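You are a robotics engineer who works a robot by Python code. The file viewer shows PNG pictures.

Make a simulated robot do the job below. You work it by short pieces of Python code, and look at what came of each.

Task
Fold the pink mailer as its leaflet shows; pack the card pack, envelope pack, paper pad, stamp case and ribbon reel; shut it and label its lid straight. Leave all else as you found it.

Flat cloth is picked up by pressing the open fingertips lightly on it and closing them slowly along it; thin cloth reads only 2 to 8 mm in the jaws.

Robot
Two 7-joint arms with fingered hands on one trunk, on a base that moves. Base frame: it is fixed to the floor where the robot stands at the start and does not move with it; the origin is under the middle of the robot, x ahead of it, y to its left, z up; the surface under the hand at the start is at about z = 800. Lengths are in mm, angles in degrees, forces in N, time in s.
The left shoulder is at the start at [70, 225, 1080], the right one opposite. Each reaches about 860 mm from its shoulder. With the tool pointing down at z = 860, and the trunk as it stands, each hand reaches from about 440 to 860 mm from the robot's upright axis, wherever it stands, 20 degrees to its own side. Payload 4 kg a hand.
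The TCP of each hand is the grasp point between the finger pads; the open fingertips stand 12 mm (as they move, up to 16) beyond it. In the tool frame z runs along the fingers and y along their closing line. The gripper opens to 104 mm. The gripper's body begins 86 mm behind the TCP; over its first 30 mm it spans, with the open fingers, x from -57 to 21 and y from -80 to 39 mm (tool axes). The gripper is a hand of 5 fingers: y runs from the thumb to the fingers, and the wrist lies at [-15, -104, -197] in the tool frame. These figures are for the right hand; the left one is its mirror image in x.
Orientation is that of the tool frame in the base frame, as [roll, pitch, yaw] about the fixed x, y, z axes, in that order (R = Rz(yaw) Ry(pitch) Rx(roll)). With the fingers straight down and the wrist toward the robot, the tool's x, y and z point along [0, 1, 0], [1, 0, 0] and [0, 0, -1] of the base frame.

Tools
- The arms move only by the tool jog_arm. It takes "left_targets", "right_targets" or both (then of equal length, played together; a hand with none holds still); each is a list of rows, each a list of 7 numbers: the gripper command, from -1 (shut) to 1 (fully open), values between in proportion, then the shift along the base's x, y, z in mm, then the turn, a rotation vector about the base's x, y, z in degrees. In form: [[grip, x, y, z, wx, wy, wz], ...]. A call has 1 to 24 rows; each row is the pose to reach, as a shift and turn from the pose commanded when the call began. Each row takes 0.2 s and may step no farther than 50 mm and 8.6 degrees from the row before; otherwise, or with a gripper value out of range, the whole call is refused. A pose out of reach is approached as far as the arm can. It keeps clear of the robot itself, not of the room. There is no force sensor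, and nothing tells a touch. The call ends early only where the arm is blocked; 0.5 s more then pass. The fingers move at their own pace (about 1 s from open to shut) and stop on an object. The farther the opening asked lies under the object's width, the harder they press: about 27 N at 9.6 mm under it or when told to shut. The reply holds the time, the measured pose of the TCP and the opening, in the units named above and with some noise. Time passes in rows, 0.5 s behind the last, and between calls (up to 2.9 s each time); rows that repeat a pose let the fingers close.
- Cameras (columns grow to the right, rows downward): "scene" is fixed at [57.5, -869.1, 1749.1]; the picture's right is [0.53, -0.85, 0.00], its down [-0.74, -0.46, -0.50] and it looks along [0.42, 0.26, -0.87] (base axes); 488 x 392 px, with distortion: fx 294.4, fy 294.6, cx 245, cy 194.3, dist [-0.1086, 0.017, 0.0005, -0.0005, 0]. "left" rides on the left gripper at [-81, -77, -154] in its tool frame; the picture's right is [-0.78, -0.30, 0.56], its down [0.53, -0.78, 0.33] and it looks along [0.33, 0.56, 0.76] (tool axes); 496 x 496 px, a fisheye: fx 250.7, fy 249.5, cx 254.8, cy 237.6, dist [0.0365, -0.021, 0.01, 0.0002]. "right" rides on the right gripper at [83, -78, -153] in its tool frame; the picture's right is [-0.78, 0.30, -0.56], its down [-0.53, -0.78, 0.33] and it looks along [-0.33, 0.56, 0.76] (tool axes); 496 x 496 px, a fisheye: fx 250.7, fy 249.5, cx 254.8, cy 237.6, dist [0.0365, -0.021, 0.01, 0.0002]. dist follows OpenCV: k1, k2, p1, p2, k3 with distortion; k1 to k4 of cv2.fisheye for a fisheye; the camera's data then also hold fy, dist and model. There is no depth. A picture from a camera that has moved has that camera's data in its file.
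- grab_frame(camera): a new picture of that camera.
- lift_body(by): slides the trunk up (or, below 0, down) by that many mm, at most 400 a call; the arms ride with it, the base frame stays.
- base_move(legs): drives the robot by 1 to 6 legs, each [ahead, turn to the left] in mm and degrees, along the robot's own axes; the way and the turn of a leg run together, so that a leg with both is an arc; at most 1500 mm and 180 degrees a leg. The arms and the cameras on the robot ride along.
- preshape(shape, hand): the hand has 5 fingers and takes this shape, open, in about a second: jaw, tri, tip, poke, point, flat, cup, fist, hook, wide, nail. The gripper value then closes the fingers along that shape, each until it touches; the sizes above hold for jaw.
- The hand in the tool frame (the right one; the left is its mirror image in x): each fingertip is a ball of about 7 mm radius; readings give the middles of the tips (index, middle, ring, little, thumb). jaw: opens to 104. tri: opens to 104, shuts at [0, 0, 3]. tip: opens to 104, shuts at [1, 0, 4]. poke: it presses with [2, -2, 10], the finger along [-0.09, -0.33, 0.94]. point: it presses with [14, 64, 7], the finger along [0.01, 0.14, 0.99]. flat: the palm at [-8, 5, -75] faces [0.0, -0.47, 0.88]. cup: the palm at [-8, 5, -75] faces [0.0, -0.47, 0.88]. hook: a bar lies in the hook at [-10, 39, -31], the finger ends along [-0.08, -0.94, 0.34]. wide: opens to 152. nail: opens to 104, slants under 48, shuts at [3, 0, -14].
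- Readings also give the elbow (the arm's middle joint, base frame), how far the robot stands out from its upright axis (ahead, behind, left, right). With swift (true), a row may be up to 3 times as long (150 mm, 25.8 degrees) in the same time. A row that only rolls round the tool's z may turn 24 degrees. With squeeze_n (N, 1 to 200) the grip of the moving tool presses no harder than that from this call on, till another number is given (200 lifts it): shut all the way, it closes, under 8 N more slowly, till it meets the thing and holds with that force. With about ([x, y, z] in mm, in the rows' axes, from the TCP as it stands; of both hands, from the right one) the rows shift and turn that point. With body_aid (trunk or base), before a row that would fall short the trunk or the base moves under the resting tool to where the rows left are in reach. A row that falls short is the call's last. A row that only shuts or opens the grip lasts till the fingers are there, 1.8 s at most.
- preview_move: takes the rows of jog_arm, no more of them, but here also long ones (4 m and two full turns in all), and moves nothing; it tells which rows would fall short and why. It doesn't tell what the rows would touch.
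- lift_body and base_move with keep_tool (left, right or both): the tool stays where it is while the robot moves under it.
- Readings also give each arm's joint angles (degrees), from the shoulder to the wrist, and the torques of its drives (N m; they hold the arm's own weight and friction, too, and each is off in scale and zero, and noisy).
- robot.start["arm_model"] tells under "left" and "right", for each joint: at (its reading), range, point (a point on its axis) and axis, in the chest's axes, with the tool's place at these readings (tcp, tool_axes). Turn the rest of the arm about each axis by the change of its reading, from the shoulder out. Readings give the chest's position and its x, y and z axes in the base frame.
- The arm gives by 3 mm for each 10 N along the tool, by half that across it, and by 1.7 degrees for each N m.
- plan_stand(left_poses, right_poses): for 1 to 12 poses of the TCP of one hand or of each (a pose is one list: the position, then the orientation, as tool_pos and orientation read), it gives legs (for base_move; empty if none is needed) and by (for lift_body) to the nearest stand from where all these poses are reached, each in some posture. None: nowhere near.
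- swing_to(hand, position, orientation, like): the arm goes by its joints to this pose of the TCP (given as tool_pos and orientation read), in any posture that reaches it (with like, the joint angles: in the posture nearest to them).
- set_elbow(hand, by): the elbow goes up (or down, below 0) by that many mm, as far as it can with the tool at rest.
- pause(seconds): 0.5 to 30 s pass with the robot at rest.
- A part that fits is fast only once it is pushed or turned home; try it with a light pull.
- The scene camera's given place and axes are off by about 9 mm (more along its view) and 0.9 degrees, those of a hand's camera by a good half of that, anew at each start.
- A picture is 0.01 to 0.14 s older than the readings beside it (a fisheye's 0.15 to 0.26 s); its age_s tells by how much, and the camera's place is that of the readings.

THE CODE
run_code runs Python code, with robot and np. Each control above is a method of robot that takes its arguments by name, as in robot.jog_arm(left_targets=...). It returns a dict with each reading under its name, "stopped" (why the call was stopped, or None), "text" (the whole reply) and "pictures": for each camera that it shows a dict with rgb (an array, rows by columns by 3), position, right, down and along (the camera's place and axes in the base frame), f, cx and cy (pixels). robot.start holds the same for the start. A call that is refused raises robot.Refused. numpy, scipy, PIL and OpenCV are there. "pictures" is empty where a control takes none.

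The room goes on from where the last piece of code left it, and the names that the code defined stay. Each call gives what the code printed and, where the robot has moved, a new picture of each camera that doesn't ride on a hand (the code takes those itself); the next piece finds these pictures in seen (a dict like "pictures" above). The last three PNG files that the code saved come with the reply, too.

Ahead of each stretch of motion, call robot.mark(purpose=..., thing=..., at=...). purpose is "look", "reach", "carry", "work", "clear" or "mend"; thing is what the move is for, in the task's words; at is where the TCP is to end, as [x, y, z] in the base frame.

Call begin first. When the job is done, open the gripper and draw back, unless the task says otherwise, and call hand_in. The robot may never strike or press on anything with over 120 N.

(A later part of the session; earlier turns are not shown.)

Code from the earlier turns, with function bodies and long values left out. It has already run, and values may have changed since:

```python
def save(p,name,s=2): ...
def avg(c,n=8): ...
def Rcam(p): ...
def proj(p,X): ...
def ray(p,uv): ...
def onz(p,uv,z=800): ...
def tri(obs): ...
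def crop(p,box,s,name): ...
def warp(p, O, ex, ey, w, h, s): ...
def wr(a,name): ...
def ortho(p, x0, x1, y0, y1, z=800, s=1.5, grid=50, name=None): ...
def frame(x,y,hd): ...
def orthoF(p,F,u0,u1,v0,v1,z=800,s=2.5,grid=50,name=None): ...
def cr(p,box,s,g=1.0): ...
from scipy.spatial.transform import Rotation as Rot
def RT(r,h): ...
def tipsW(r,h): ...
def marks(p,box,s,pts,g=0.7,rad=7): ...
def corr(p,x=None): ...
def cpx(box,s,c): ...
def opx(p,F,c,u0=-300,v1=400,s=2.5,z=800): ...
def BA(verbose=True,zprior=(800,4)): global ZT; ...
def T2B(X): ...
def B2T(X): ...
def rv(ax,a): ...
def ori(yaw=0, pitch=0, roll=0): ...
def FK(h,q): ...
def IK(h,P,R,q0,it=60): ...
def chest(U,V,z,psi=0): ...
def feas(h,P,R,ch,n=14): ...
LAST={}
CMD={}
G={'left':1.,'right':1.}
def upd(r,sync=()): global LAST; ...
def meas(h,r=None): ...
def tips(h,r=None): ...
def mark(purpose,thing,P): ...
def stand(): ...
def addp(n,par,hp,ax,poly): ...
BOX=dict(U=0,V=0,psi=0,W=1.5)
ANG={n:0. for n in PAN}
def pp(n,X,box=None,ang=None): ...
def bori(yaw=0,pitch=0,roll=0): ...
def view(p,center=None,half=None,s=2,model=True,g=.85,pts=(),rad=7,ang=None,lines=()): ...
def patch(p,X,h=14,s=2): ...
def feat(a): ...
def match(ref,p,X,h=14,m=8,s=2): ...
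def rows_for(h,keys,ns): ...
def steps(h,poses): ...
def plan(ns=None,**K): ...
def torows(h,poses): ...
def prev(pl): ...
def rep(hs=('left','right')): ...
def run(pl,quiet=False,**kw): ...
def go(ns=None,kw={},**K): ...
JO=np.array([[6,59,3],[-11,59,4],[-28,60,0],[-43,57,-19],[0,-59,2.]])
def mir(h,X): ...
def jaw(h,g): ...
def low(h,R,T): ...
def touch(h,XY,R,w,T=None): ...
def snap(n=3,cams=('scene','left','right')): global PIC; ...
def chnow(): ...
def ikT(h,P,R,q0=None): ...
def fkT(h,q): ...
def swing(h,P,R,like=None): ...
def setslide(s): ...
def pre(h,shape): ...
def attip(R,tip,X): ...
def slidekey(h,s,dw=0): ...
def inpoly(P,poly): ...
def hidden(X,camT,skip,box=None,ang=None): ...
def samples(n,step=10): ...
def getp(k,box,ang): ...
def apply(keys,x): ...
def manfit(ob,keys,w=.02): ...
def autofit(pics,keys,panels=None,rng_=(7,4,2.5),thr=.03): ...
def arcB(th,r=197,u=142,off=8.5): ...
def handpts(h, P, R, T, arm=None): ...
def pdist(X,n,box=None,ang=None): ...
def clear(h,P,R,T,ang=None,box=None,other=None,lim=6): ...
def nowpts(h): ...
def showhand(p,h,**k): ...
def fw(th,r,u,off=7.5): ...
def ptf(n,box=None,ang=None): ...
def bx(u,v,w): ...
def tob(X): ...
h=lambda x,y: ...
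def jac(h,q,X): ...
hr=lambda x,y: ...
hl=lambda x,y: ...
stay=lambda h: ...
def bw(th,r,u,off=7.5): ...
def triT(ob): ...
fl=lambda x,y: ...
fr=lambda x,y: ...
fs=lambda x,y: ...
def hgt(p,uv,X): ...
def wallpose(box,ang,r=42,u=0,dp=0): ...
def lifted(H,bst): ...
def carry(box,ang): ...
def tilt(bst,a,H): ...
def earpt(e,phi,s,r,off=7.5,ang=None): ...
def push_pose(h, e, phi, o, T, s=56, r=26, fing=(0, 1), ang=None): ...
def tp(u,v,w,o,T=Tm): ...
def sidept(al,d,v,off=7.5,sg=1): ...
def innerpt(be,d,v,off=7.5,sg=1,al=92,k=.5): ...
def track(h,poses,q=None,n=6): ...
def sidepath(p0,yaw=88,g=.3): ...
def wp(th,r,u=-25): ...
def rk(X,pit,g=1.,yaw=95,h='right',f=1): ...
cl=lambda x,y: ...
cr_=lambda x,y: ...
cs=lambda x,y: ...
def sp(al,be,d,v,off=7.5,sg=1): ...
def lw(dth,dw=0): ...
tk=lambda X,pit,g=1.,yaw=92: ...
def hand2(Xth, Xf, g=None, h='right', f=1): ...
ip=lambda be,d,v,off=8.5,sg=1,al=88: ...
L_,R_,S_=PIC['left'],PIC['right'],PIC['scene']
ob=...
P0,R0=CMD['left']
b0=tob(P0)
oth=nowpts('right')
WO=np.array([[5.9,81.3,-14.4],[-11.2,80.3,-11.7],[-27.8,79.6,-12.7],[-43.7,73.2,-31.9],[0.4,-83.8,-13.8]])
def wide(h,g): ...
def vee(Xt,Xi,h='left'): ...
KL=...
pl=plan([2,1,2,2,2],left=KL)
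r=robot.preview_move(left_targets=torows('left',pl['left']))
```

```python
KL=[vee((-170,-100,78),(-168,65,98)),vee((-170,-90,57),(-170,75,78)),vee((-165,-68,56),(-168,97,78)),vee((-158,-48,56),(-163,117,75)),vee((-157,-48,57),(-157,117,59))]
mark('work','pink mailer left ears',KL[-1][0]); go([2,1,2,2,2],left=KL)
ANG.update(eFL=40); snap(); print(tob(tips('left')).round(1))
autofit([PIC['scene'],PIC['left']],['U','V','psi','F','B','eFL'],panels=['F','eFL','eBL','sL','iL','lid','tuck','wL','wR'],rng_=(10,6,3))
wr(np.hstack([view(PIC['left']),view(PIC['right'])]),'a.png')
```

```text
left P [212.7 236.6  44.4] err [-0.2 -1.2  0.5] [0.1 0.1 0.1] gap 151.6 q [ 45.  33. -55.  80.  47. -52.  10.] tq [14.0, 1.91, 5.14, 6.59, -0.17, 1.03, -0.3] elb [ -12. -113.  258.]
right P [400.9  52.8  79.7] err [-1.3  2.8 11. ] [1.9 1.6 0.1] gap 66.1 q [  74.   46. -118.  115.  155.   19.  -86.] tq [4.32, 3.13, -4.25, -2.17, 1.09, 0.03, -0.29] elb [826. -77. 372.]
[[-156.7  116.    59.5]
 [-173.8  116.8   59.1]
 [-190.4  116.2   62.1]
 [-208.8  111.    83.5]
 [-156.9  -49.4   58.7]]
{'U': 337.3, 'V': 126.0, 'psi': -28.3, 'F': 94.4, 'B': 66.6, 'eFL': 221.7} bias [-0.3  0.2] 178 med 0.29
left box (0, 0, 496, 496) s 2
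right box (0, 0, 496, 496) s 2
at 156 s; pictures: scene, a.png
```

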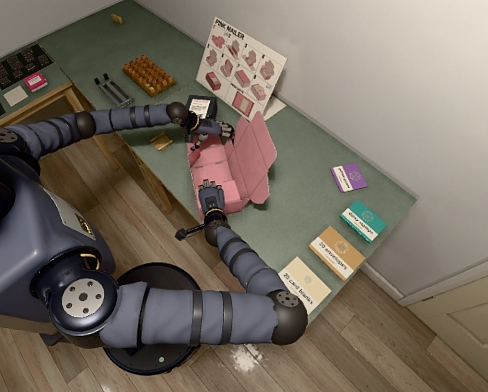

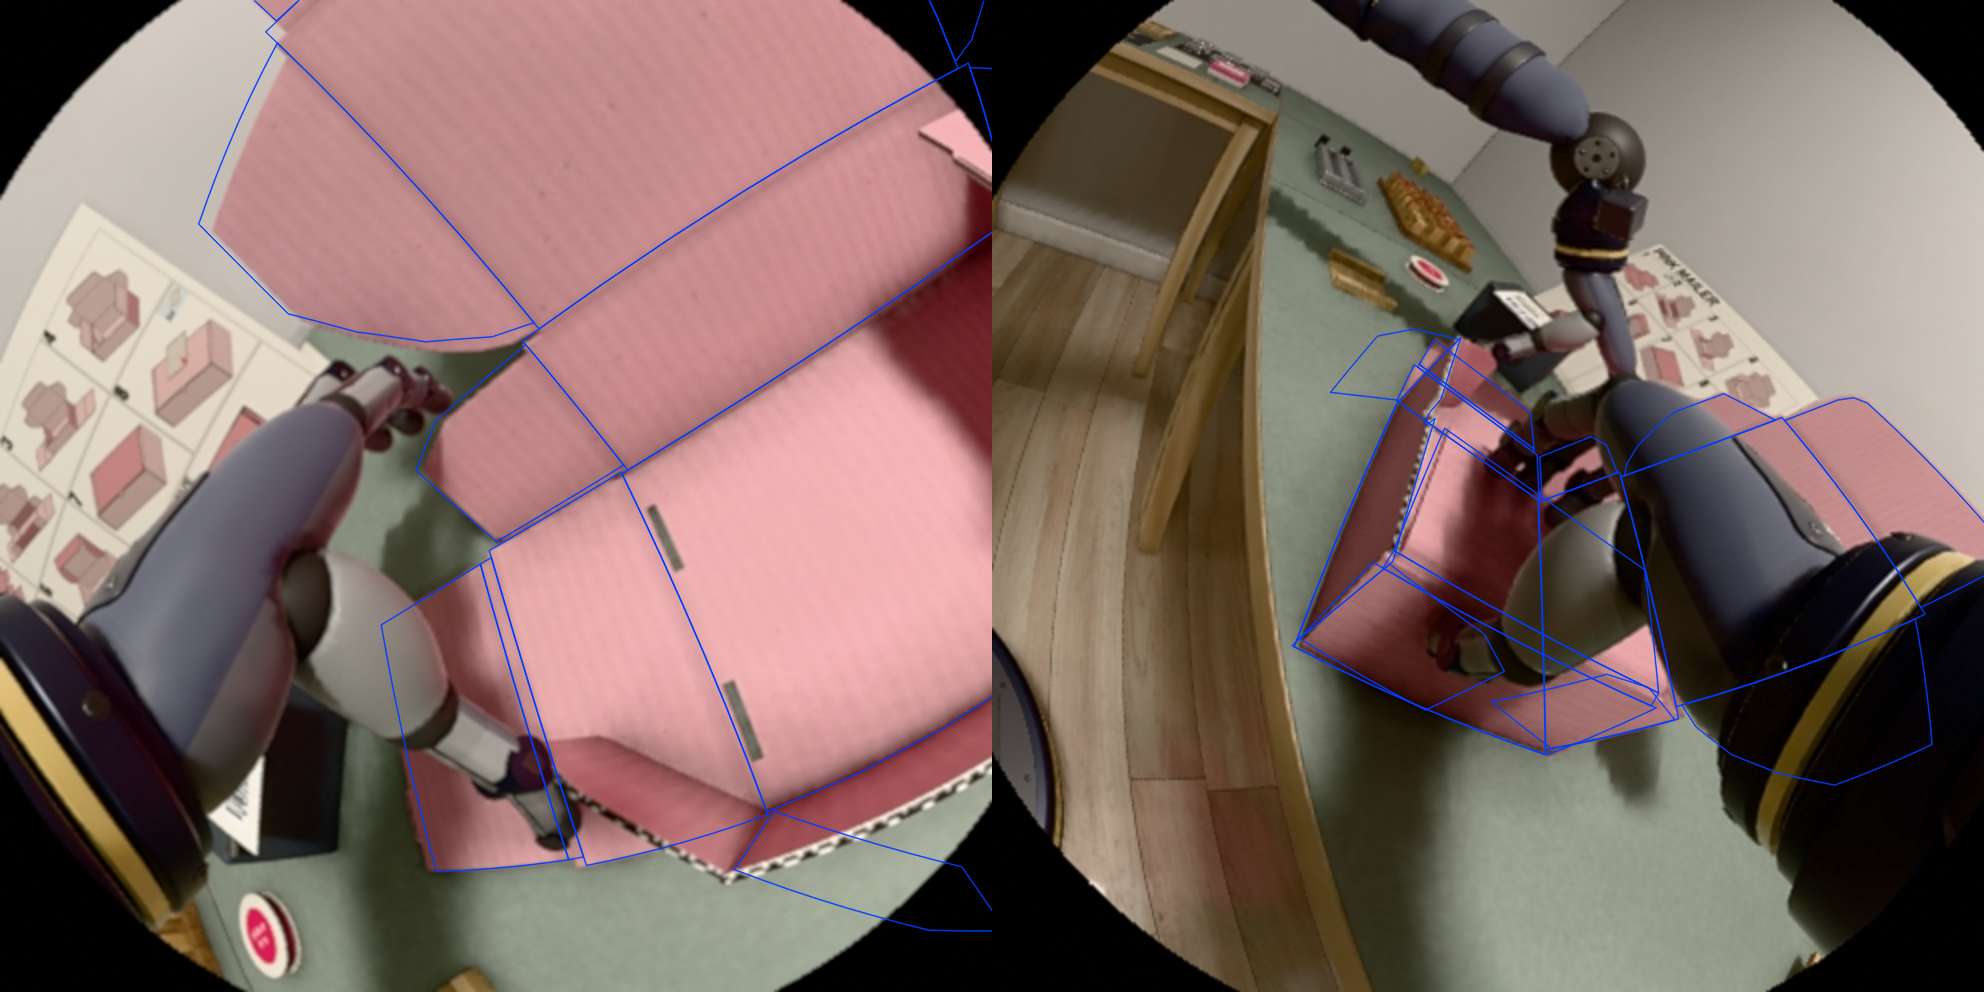

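```python
BOX.update(U=336.6,V=129.8,psi=-28.6); ANG.update(eFL=45,F=91,B=67)
Pm,Rm=meas('right'); Xt=tips('right')[4]; Rp=rv(rv([0,0,1],BOX['psi'])@[0,1,0],6.5)
Pr=Xt+Rp@(Pm-Xt)+rv([0,0,1],BOX['psi'])@[-1.5,0,-1]; Rr_=Rp@Rm
print(tob(Pr+jaw('right',G['right'])@Rr_.T).round(1),G['right'])
KR=[(Pr,Rr_,G['right'])]*3
KL=[vee((-157,-49,57),(-157,104,60)),vee((-157,-50,58),(-155,86,62)),vee((-157,-50,58),(-153,69,62))]
pl=plan([3,2,3],left=KL,right=KR); r=prev(pl)
if 'every row' in r['text']:
    mark('work','pink mailer left ears and back wall',KL[-1][0]); run(pl)
    ANG.update(B=87,eBL=20); snap(); print(tob(tips('left')).round(1),tob(tips('right')).round(1))
    autofit([PIC['scene'],PIC['left'],PIC['right']],['B'],panels=['lid','tuck','wL','wR'],rng_=(14,7,3))
    wr(np.hstack([view(PIC['left']),view(PIC['right'])]),'a.png')
```

```text
[[ 60.3 -42.6  98.2]
 [ 60.2 -25.6  97.9]
 [ 61.6  -9.1 102. ]
 [ 70.8   5.7 115.4]
 [124.8 -37.   60.8]] 0.1551542498369478
8 rows: every row is in reach
left fingertips at the last pose, as now bent (base frame): [[643.0, -427.0, 880.0], [655.0, -415.0, 880.0], [667.0, -403.0, 883.0], [675.0, -386.0, 904.0], [525.0, -310.0, 874.0]]
right fingertips at the last pose, as now bent (base frame): [[404.0, -485.0, 902.0], [416.0, -495.0, 904.0], [422.0, -515.0, 901.0], [428.0, -531.0, 911.0], [360.0, -539.0, 861.0]]
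left P [201.  212.8  62.7] err [-1.4 -0.9  0.4] [-0.  -0.1  0.1] gap 104.8 q [ 42.  39. -54.  89.  47. -52.  12.] tq [12.49, 2.78, 5.59, 6.74, -0.02, 0.89, -0.4] elb [ -39. -135.  260.]
right P [401.4  52.9  81.7] err [-0.   0.4 -0.4] [ 0.1 -0.  -0.2] gap 55.0 q [  60.   50. -105.  114.  141.   15.  -81.] tq [10.94, 2.64, 5.71, 3.31, -0.36, 0.18, -0.03] elb [ 842. -113.  333.]
[[-153.7   69.2   63.7]
 [-170.6   67.2   60.9]
 [-187.    66.9   65. ]
 [-202.9   64.4   84.7]
 [-157.4  -52.    59.2]] [[ 61.9 -42.5  95.8]
 [ 62.5 -24.3  95.9]
 [ 67.4  -8.9  98.9]
 [ 73.5   6.6 109. ]
 [122.5 -36.5  60.2]]
{'B': 90.6} bias [ 3.8  0.  -0.2] 83 med 0.73
left box (0, 0, 496, 496) s 2
right box (0, 0, 496, 496) s 2
at 159 s; pictures: scene, a.png
```

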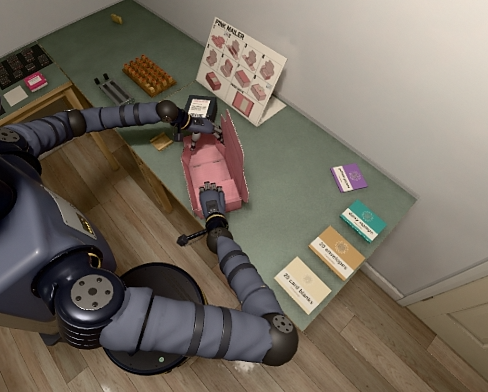

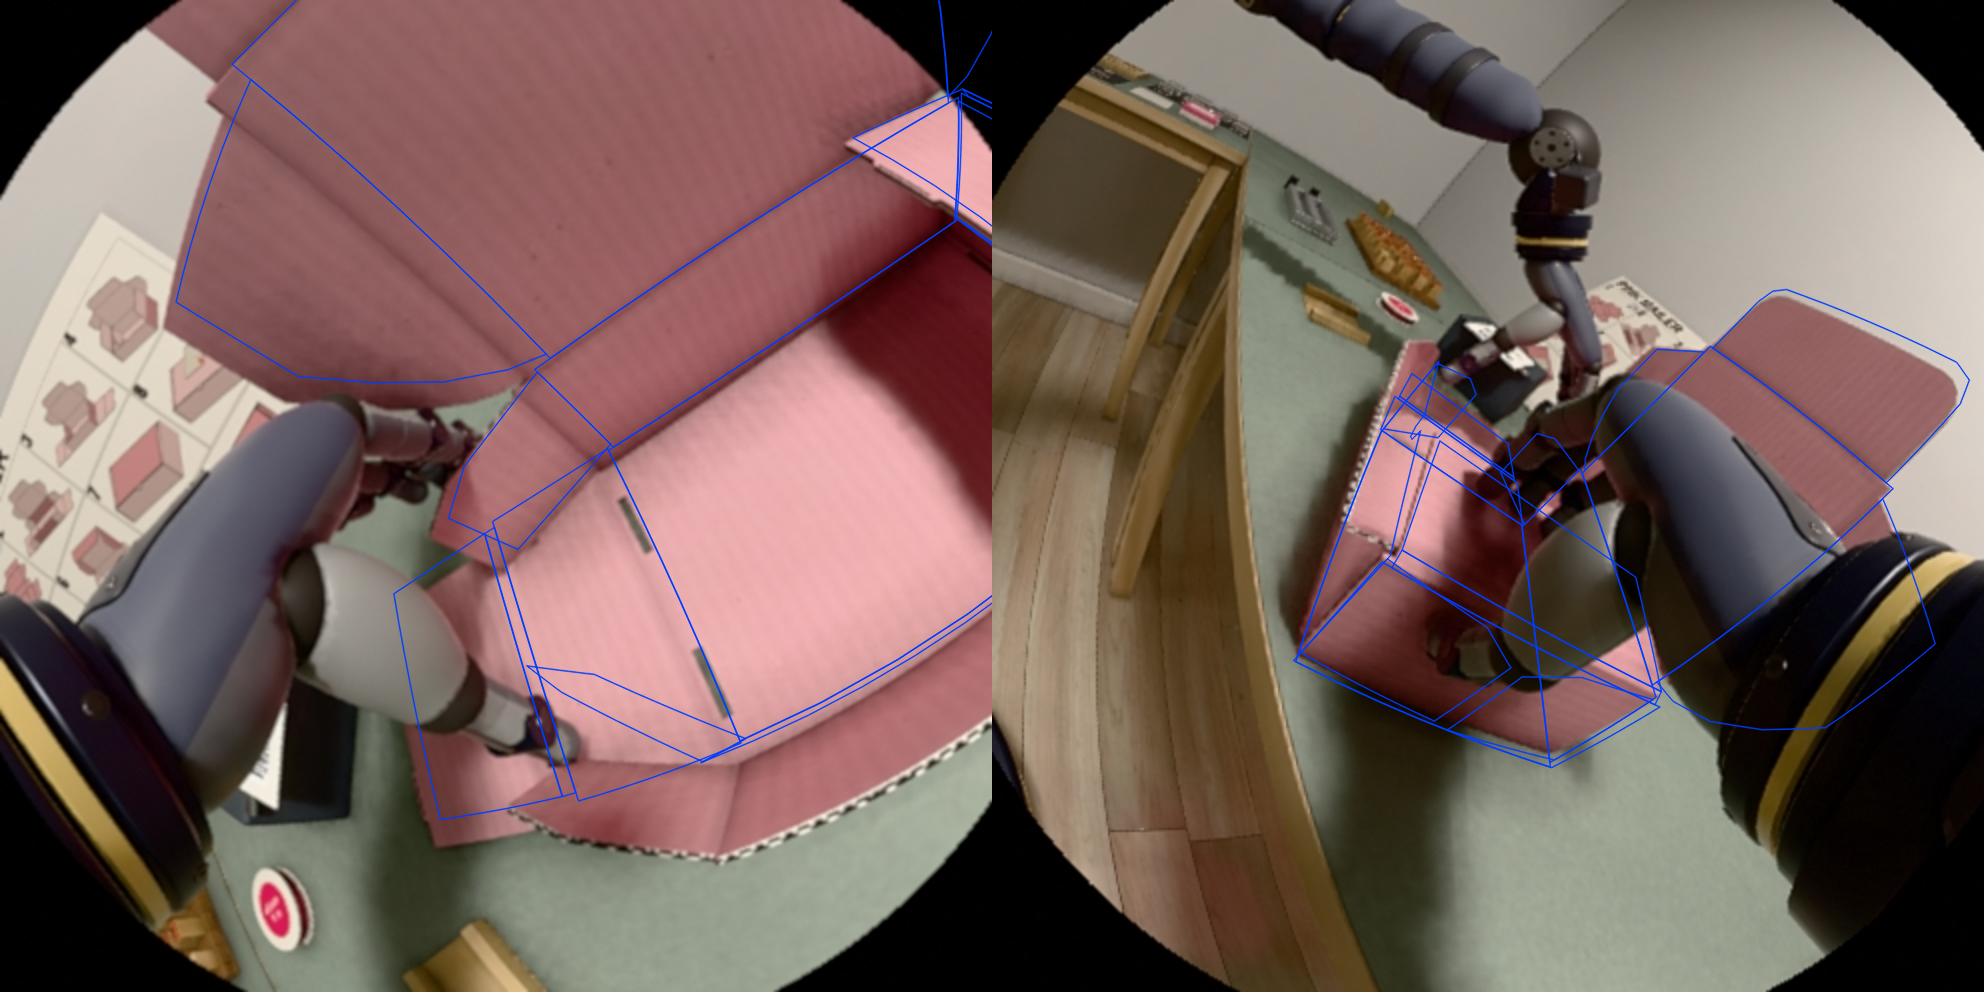

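```python
L_,R_,S_=PIC['left'],PIC['right'],PIC['scene']
ANG.update(F=66,eFL=23,pR=40,iR=42)
ob=[(L_,'F',(-112.5,-149),hl(720,860)),(L_,'base',(-112.5,-74),hl(738,764)),(L_,'base',(-112.5,74),hl(600,470)),(L_,'eFL',(-183,-131.5),hl(508,810)),(L_,'eFL',(-183,-77.5),hl(578,760)),(L_,'eBL',(-183,77.5),hl(503,572)),(L_,'eBL',(-183,131.5),hl(430,538)),(L_,'lid',(-105,293.5),hl(208,100)),(L_,'B',(-112.5,149),hl(518,400)),(L_,'iR',(271,68),hl(846,146)),(L_,'iL',(-271,-68),hl(436,846)),
(R_,'base',(115.5,-75),hr(1303,648)),(R_,'base',(115.5,75),hr(1550,755)),(R_,'sR',(190,-75),hr(1388,560)),(R_,'F',(112.5,-149),hr(1345,525)),(R_,'sR',(190,75),hr(1662,700)),(R_,'lid',(105,293.5),hr(1888,490))]
manfit(ob,['U','V','psi','F','B','sR','pR','eFL','eBL'],w=.05)
print(tob(tips('left')).round(1),tob(tips('right')).round(1))
print(tob(pp('eFL',[(-160,-144),(-175,-136),(-183,-131.5)])).round(1),tob(pp('eBL',[(-160,144),(-183,131.5)])).round(1))
wr(np.hstack([view(PIC['left']),view(PIC['right'])]),'a.png')
```

```text
{'U': 327.7, 'V': 130.4, 'psi': -26.2, 'F': 76.6, 'B': 87.7, 'sR': 84.8, 'pR': 45.8, 'eFL': 24.9, 'eBL': 17.1} [ 0.6 -0.1  2.3 -1.3  0.4  0.6 -0.8 -0.1 -4.3  0.3 -0.1 -0.3 -0.4  0.6 -1.1 -1.3 -1.7 -3.4 -0.6  0.   1.9  0.4 -2.2  2.2  0.2 -2.4 -1.7  1.8  0.6 -0.1 -2.4
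 -1.5 -1.7 -0.5]
[[-142.4   78.9   63.7]
 [-159.5   77.6   60.9]
 [-175.9   77.9   65. ]
 [-191.8   76.1   84.7]
 [-151.2  -42.1   59.2]] [[ 68.4 -41.6  95.8]
 [ 69.7 -23.4  95.9]
 [ 75.2  -8.3  98.9]
 [ 82.    7.  109. ]
 [129.1 -38.2  60.2]]
[[-155.6  -70.8   73.7]
 [-169.2  -62.8   67.4]
 [-176.4  -58.4   63.8]] [[-157.9   62.8   71.5]
 [-179.9   55.6   59.3]]
left box (0, 0, 496, 496) s 2
right box (0, 0, 496, 496) s 2
at 159 s; pictures: a.png
```

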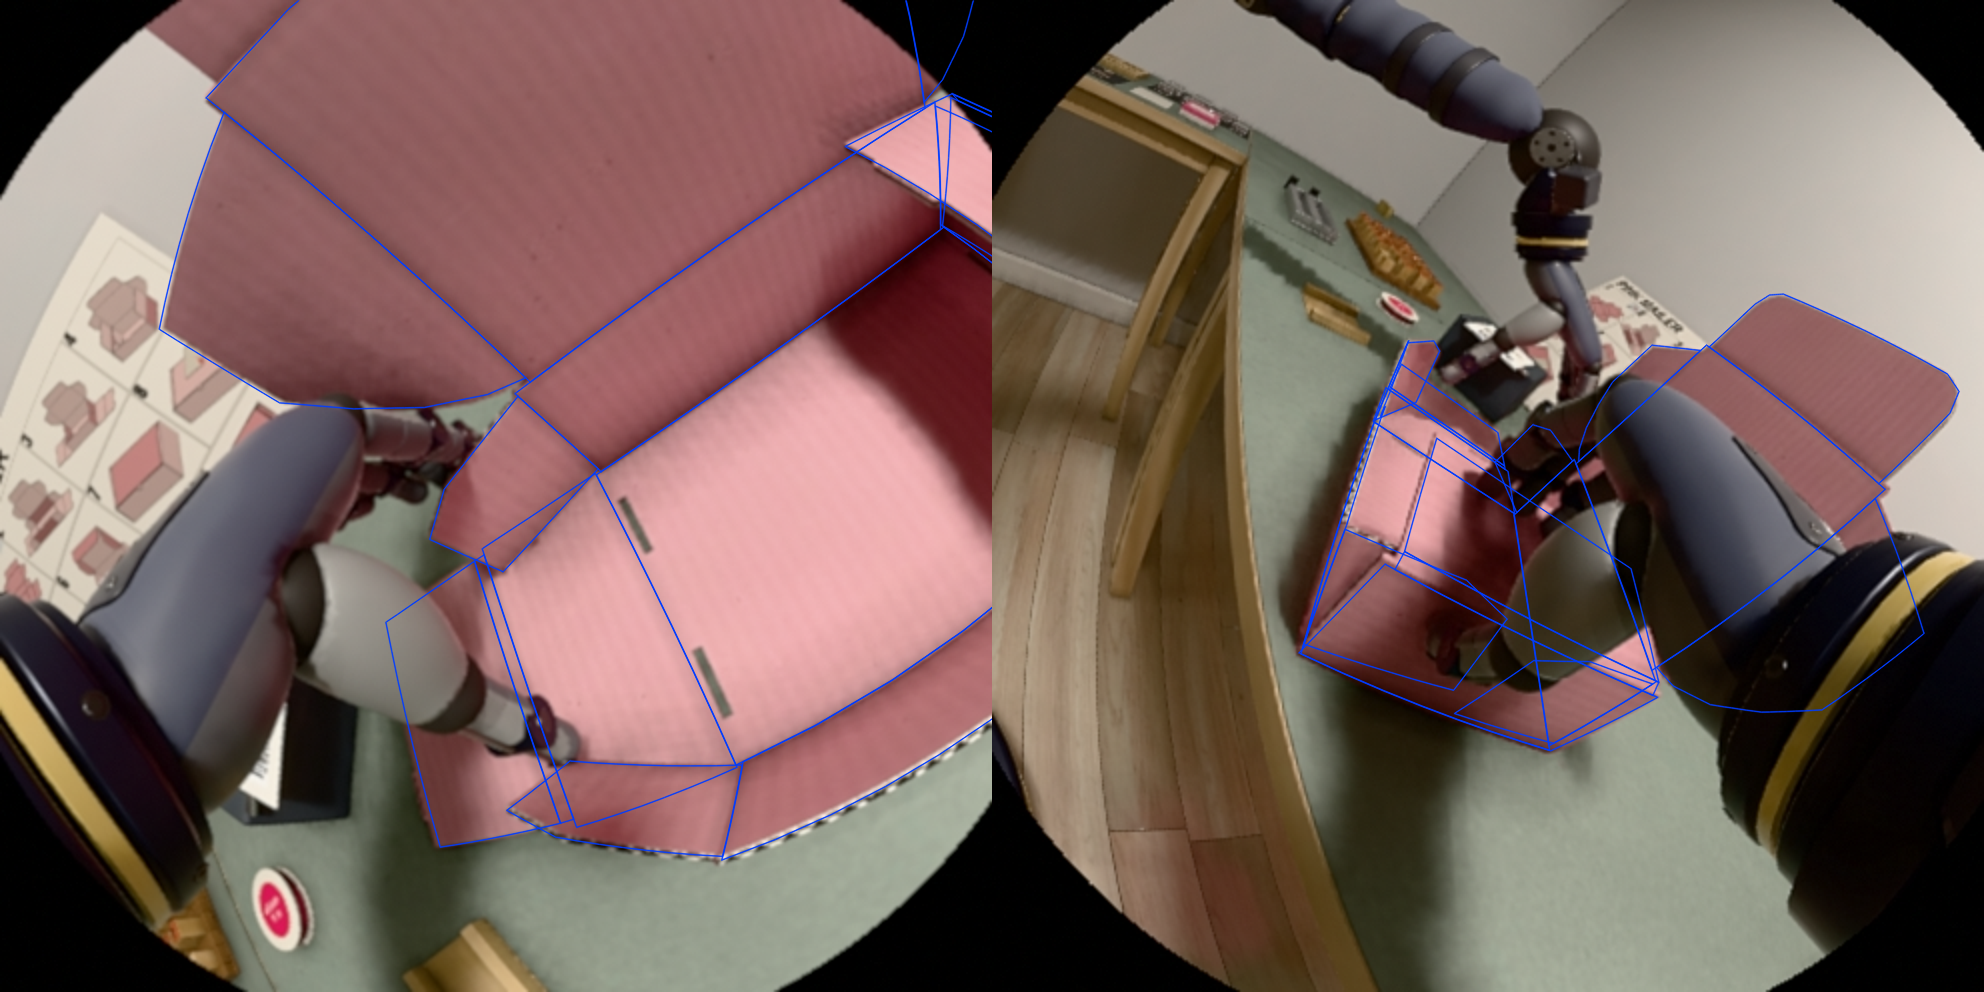

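```python
KL=[vee((-155,-48,84),(-142,78,62)),vee((-161,-85,86),(-142,79,62)),vee((-159,-86,62),(-143,79,62))]
Pe,Re,ge=vee((-152,-59,50),(-143,81,52)); print(tob(Pe),tob(KL[-1][0]),ge)
for (P,R,g_) in KL+[(Pe,Re,ge)]: print(tob(P).round(),round(g_,2),clear('left',P,R,wide('left',g_),other=nowpts('right'),lim=8))
pl=plan([2,3,2,4],left=KL+[(Pe,Re,ge)]); r=prev(pl)
if 'every row' in r['text']:
    mark('mend','pink mailer front left ear',Pe); run(pl)
    ANG.update(F=88,eFL=43); snap(); print(tob(tips('left')).round(1),tob(tips('right')).round(1))
    wr(np.hstack([view(PIC['left']),view(PIC['right'])]),'a.png')
```

```text
[-150.5   11.8   47.9] [-154.1   -2.4   47.9] 0.670709906841666
[-151.   16.   73.] 0.51 {'eBL:f0': 1.1, 'wL:f2': 4.6, 'wL:f0': -9.2, 'wL:f1': -7.7, 'hands': (146, 'cam')}
[-155.   -4.   60.] 1.0 {'eBL:f0': -1.7, 'eBL:f1': 4.7, 'wL:f0': -1.5, 'wL:f1': -1.2, 'hands': (148, 'cam')}
[-154.   -2.   48.] 1.0 {'eFL:th': 3.9, 'eBL:f0': -2.2, 'eBL:f1': 4.2, 'wL:f0': 2.6, 'wL:f1': 4.0, 'hands': (142, 'cam')}
[-151.   12.   48.] 0.67 {'eFL:th': -0.8, 'eBL:f0': -1.8, 'eBL:f1': 5.9, 'wL:f0': -1.6, 'wL:f1': 4.4, 'hands': (132, 'cam')}
11 rows: every row is in reach
left fingertips at the last pose, as now bent (base frame): [[623.0, -407.0, 847.0], [633.0, -394.0, 845.0], [645.0, -382.0, 849.0], [654.0, -369.0, 869.0], [538.0, -321.0, 846.0]]
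left P [196.8 207.2  48.1] err [-1.1 -0.3  0.2] [ 0.1  0.2 -0.2] gap 131.8 q [ 41.  38. -54.  89.  46. -52.  12.] tq [11.64, 2.79, 5.01, 6.43, -0.23, 0.91, -0.3] elb [ -40. -140.  256.]
right P [402.4  51.9  82.2] err [ 1.  -0.6  0.1] [ 0.1 -0.  -0.2] gap 54.5 q [  60.   50. -104.  114.  141.   15.  -81.] tq [10.61, 2.12, 5.93, 3.71, -0.37, 0.07, 0.01] elb [ 842. -111.  330.]
[[-144.5   74.    52.4]
 [-160.3   80.5   55.8]
 [-176.1   85.    57.9]
 [-192.6   80.1   78.8]
 [-153.9  -34.9   44. ]] [[ 69.7 -42.   96.3]
 [ 71.  -23.9  96.4]
 [ 79.   -8.   97.1]
 [ 83.7   5.8 109.5]
 [130.5 -38.6  60.7]]
left box (0, 0, 496, 496) s 2
right box (0, 0, 496, 496) s 2
at 163 s; pictures: scene, a.png
```

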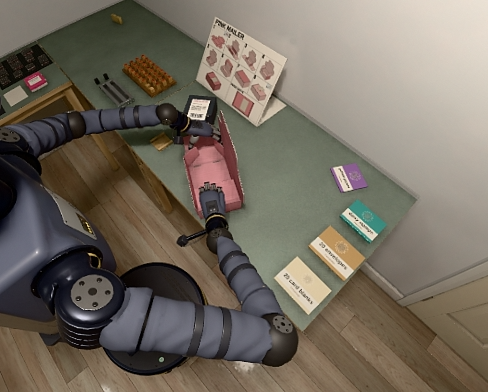

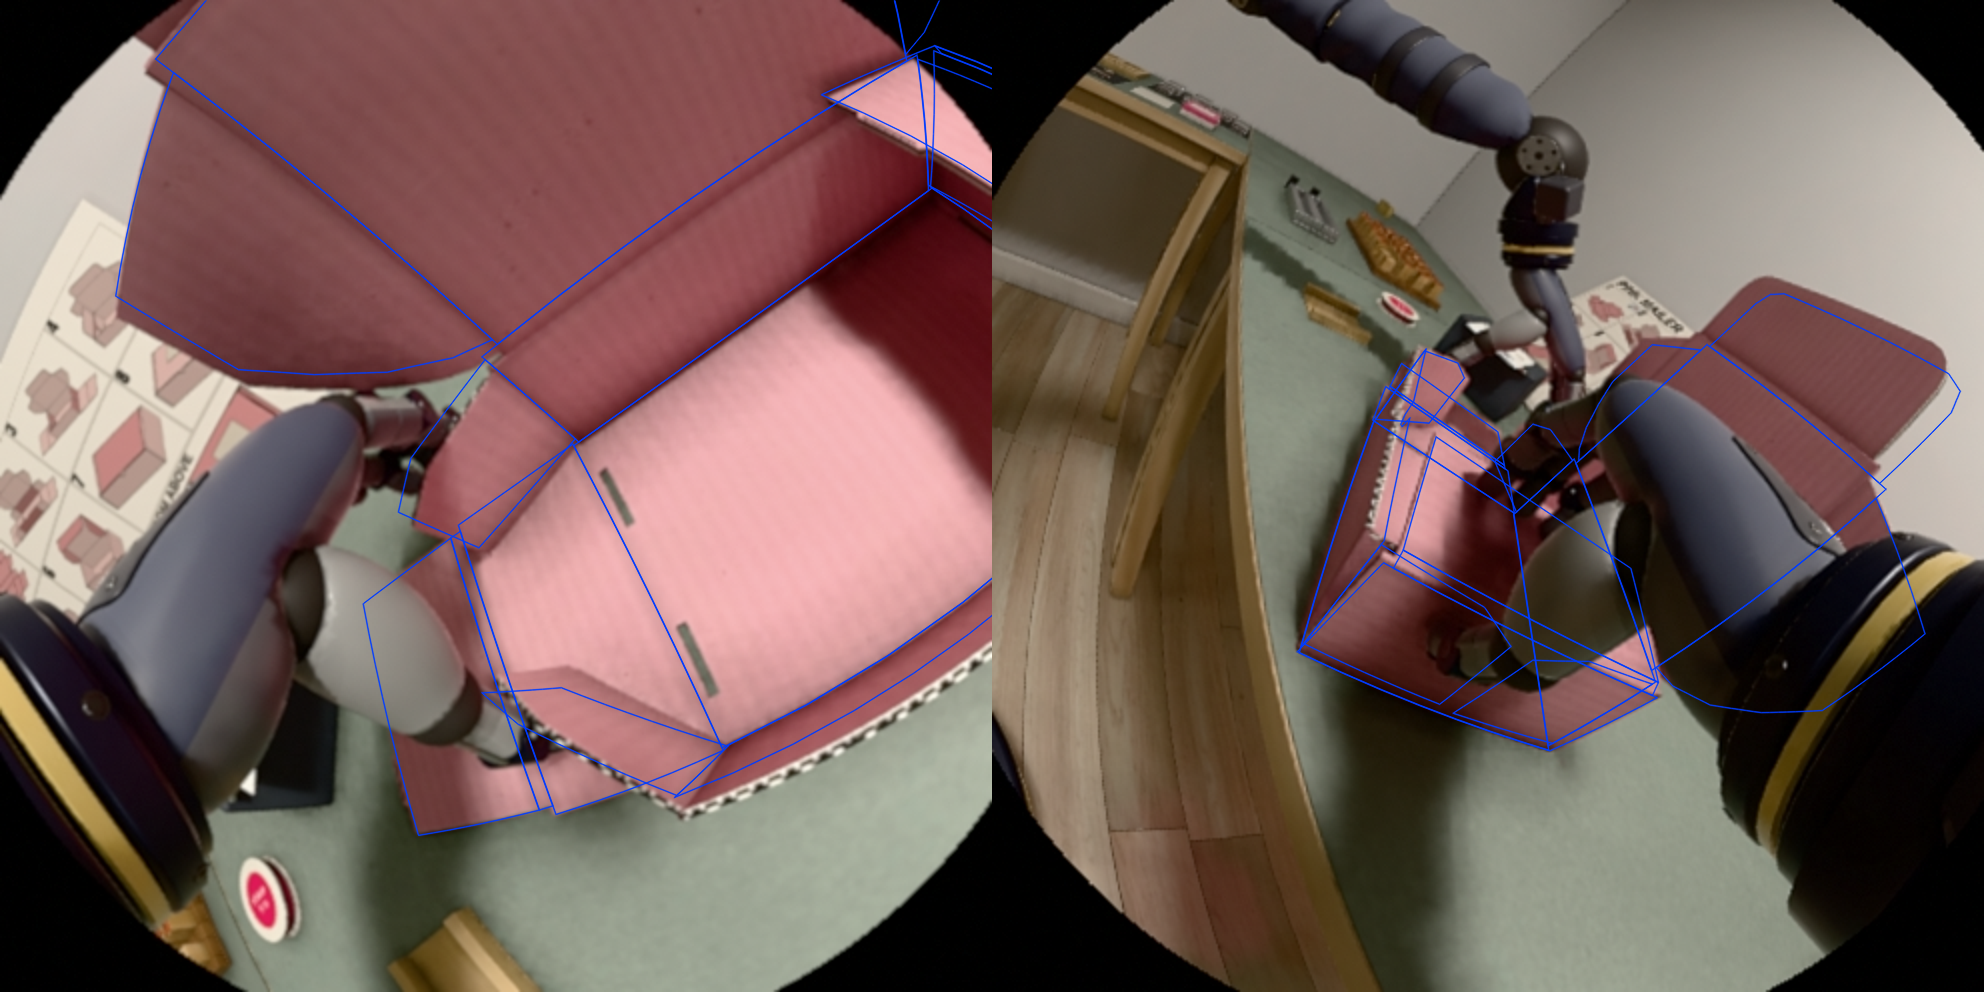

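```python
L_,R_,S_=PIC['left'],PIC['right'],PIC['scene']
ob=[(L_,'F',(-112.5,-149),hl(685,818)),(L_,'base',(-112.5,-74),hl(722,746)),(L_,'base',(-112.5,74),hl(577,444)),(L_,'eFL',(-183,-131.5),hl(498,678)),(L_,'eFL',(-183,-77.5),hl(568,666)),(L_,'eBL',(-183,77.5),hl(486,556)),(L_,'eBL',(-183,131.5),hl(413,524)),(L_,'lid',(-105,293.5),hl(146,72)),(L_,'B',(-112.5,149),hl(490,370)),(L_,'iR',(271,68),hl(828,98)),(L_,'iL',(-271,-68),hl(418,834)),
(R_,'base',(115.5,-75),hr(1302,648)),(R_,'base',(115.5,75),hr(1550,753)),(R_,'sR',(190,-75),hr(1386,562)),(R_,'sR',(190,75),hr(1660,697)),(R_,'lid',(105,293.5),hr(1880,468))]
manfit(ob,['U','V','psi','F','B','sR','pR','eFL','eBL'],w=.05)
print(LAST['left_fingertips'])
print(tob(tips('left')).round(1),tob(tips('right')).round(1))
print(tob(pp('eFL',[(-160,-144),(-175,-136),(-183,-131.5)])).round(1),tob(pp('eBL',[(-160,144),(-183,131.5)])).round(1))
wr(np.hstack([view(R_,center=(240,260),half=110,s=4,model=False,g=.7),view(R_,center=(240,260),half=110,s=4,model=True,g=.7)]),'a.png')
wr(np.hstack([view(S_,center=bx(0,0,60),half=60,s=8,model=False),view(S_,center=bx(0,0,60),half=60,s=8,model=True)]),'b.png')
```

```text
{'U': 327.6, 'V': 130.2, 'psi': -26.2, 'F': 83.8, 'B': 91.3, 'sR': 84.1, 'pR': 47.9, 'eFL': 52.0, 'eBL': 21.4} [-0.5  0.5  3.8 -0.6  0.7 -0.9 -3.6 -1.3 -0.7 -0.6  0.1 -0.  -2.9  2.2 -4.2 -4.3 -2.5 -2.6 -2.2  0.2  0.2  0.9 -2.8  1.6 -0.3 -1.4 -1.9  1.1 -1.5  0.8 -1.4
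  2.1]
[[-5.1, 63.2, -3.2], [10.8, 69.3, -6.5], [26.8, 73.4, -8.4], [43.2, 68.4, -29.4], [1.2, -46.1, 3.3]]
[[-144.5   74.4   52.4]
 [-160.2   80.9   55.8]
 [-176.1   85.4   57.9]
 [-192.5   80.5   78.8]
 [-153.9  -34.5   44. ]] [[ 69.7 -41.8  96.3]
 [ 71.  -23.7  96.4]
 [ 79.   -7.8  97.1]
 [ 83.7   6.  109.5]
 [130.4 -38.5  60.7]]
[[-141.8  -44.4   74.6]
 [-151.   -31.8   68. ]
 [-155.9  -25.    64.2]] [[-156.7   55.1   70.6]
 [-178.1   46.9   57.9]]
right box (130, 150, 350, 370) s 4
right box (130, 150, 350, 370) s 4
scene box (151, 117, 271, 237) s 8
scene box (151, 117, 271, 237) s 8
at 163 s; pictures: a.png, b.png
```

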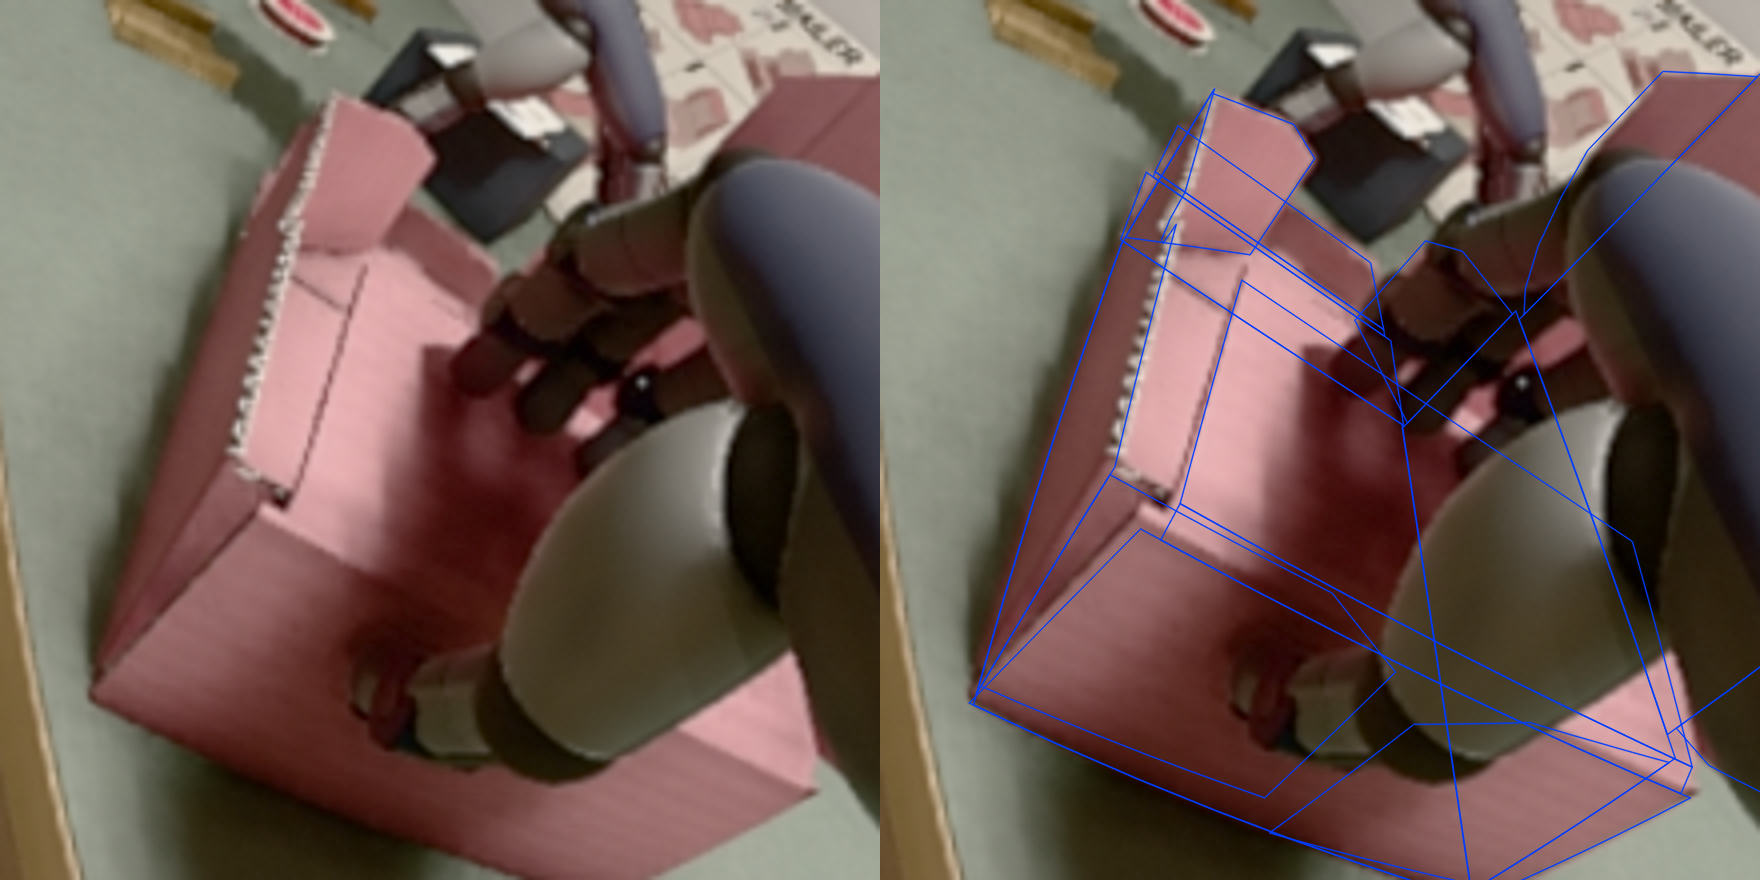

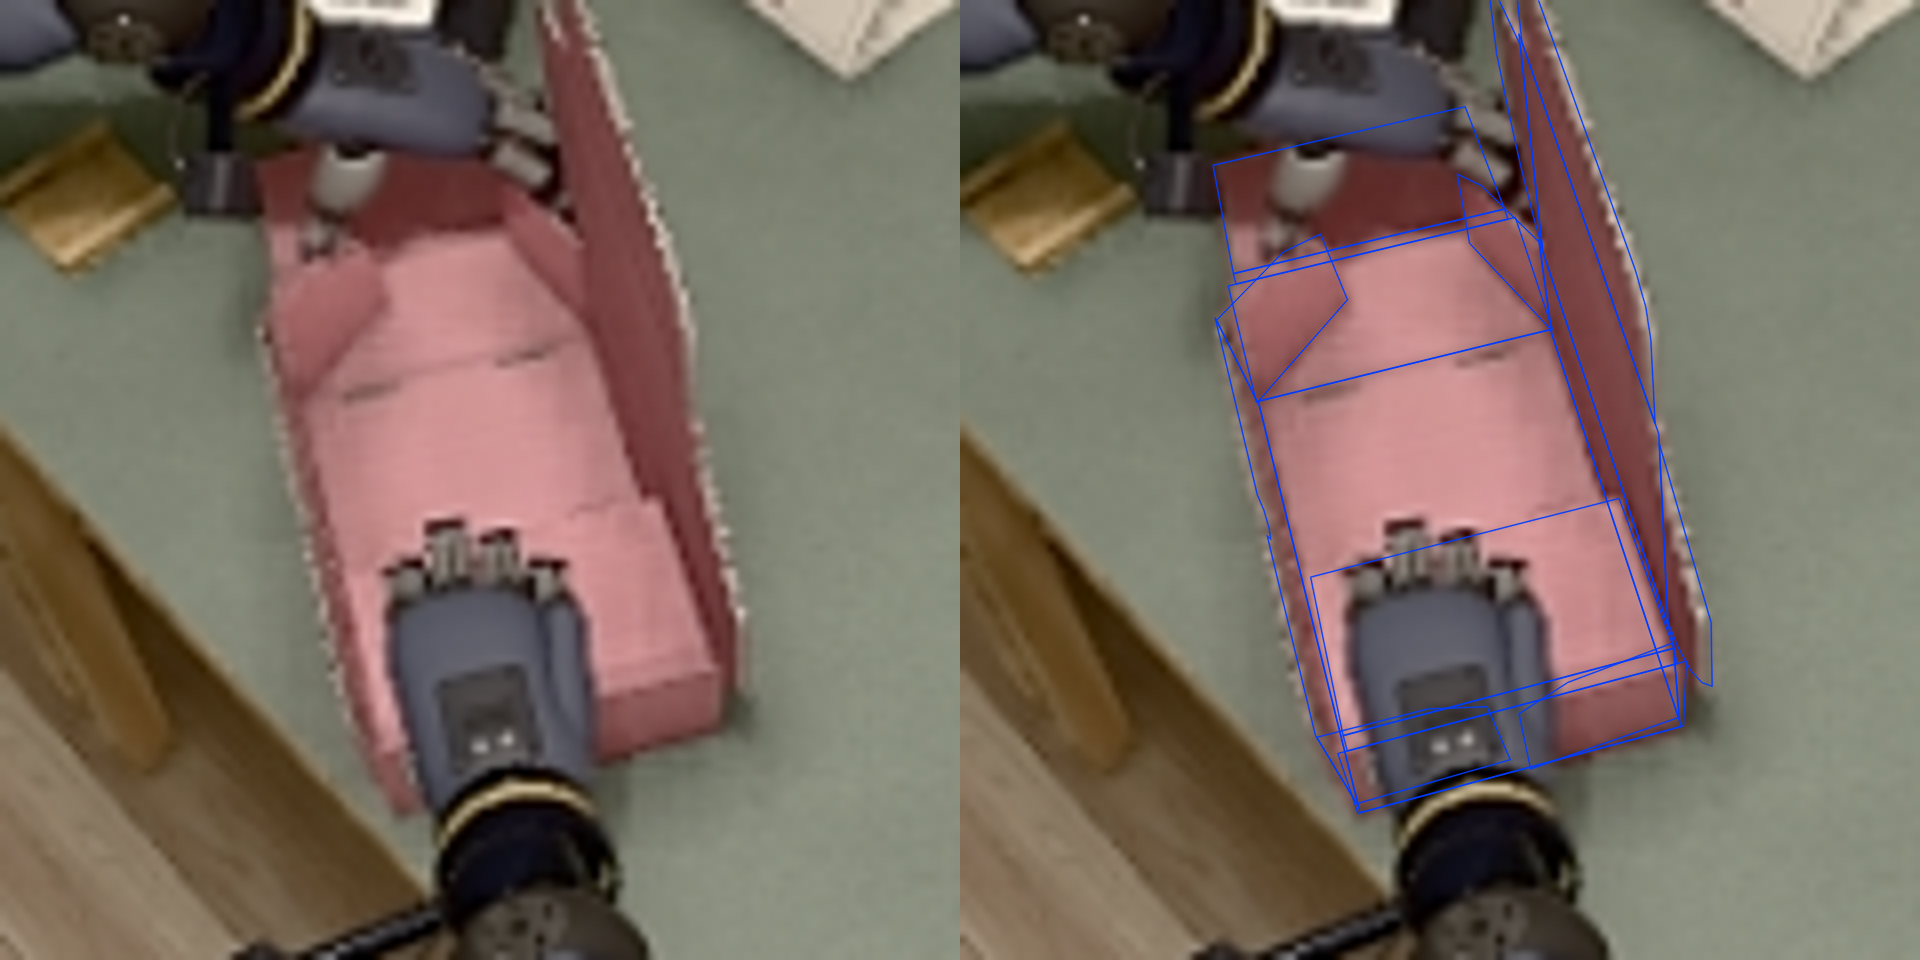

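```python
ANG.update(sR=87)
P0,R0=CMD['left']; Xi=tips('left')[0]; Rx=rv(rv([0,0,1],BOX['psi'])@[1,0,0],1.8); Ln=(Xi+Rx@(P0-Xi)+rv([0,0,1],BOX['psi'])@[0,1.5,0],Rx@R0,G['left'])
KR=[hand2(bx(128,-38,57),bx(66,-26,75),G['right']),hand2(bx(126.5,-37,36),bx(68,-25,50),G['right']-.1)]
print([tob(P+jaw('right',g_)@R.T).round()[[1,4]].tolist() for P,R,g_ in KR])
pl=plan([3,3],left=[Ln,Ln],right=KR); r=prev(pl)
if 'every row' in r['text']:
    mark('work','pink mailer right inner panel',KR[-1][0]); run(pl)
    ANG.update(F=86,pR=68,iR=62); snap(); print(tob(tips('right')).round(1))
    wr(np.hstack([view(PIC['left']),view(PIC['right'])]),'a.png')
```

```text
[[[57.0, -24.0, 78.0], [128.0, -38.0, 57.0]], [[60.0, -23.0, 52.0], [126.0, -37.0, 36.0]]]
6 rows: every row is in reach
left fingertips at the last pose, as now bent (base frame): [[629.0, -411.0, 850.0], [639.0, -399.0, 850.0], [648.0, -385.0, 850.0], [655.0, -370.0, 870.0], [542.0, -321.0, 842.0]]
right fingertips at the last pose, as now bent (base frame): [[405.0, -485.0, 852.0], [418.0, -496.0, 852.0], [426.0, -513.0, 854.0], [436.0, -524.0, 866.0], [362.0, -538.0, 835.0]]
left P [197.8 209.3  45.6] err [-0.8  0.2 -0.4] [-0.1  0.2 -0.2] gap 113.7 q [ 41.  39. -54.  89.  46. -50.  12.] tq [10.9, 3.27, 4.76, 6.26, -0.15, 0.69, -0.32] elb [ -42. -141.  254.]
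right P [395.9  57.2  47.8] err [0.2 0.2 0.5] [-0.2  0.2 -0. ] gap 55.2 q [  86.   33. -132.  110.  161.   20.  -77.] tq [13.17, 0.83, 5.04, 1.78, -0.29, 0.12, -0.01] elb [772. -28. 413.]
[[ 59.  -39.1  53.2]
 [ 59.9 -22.1  52.4]
 [ 61.   -5.8  56.7]
 [ 62.1   9.1  67.5]
 [126.8 -36.7  36.1]]
left box (0, 0, 496, 496) s 2
right box (0, 0, 496, 496) s 2
at 164 s; pictures: scene, a.png
```

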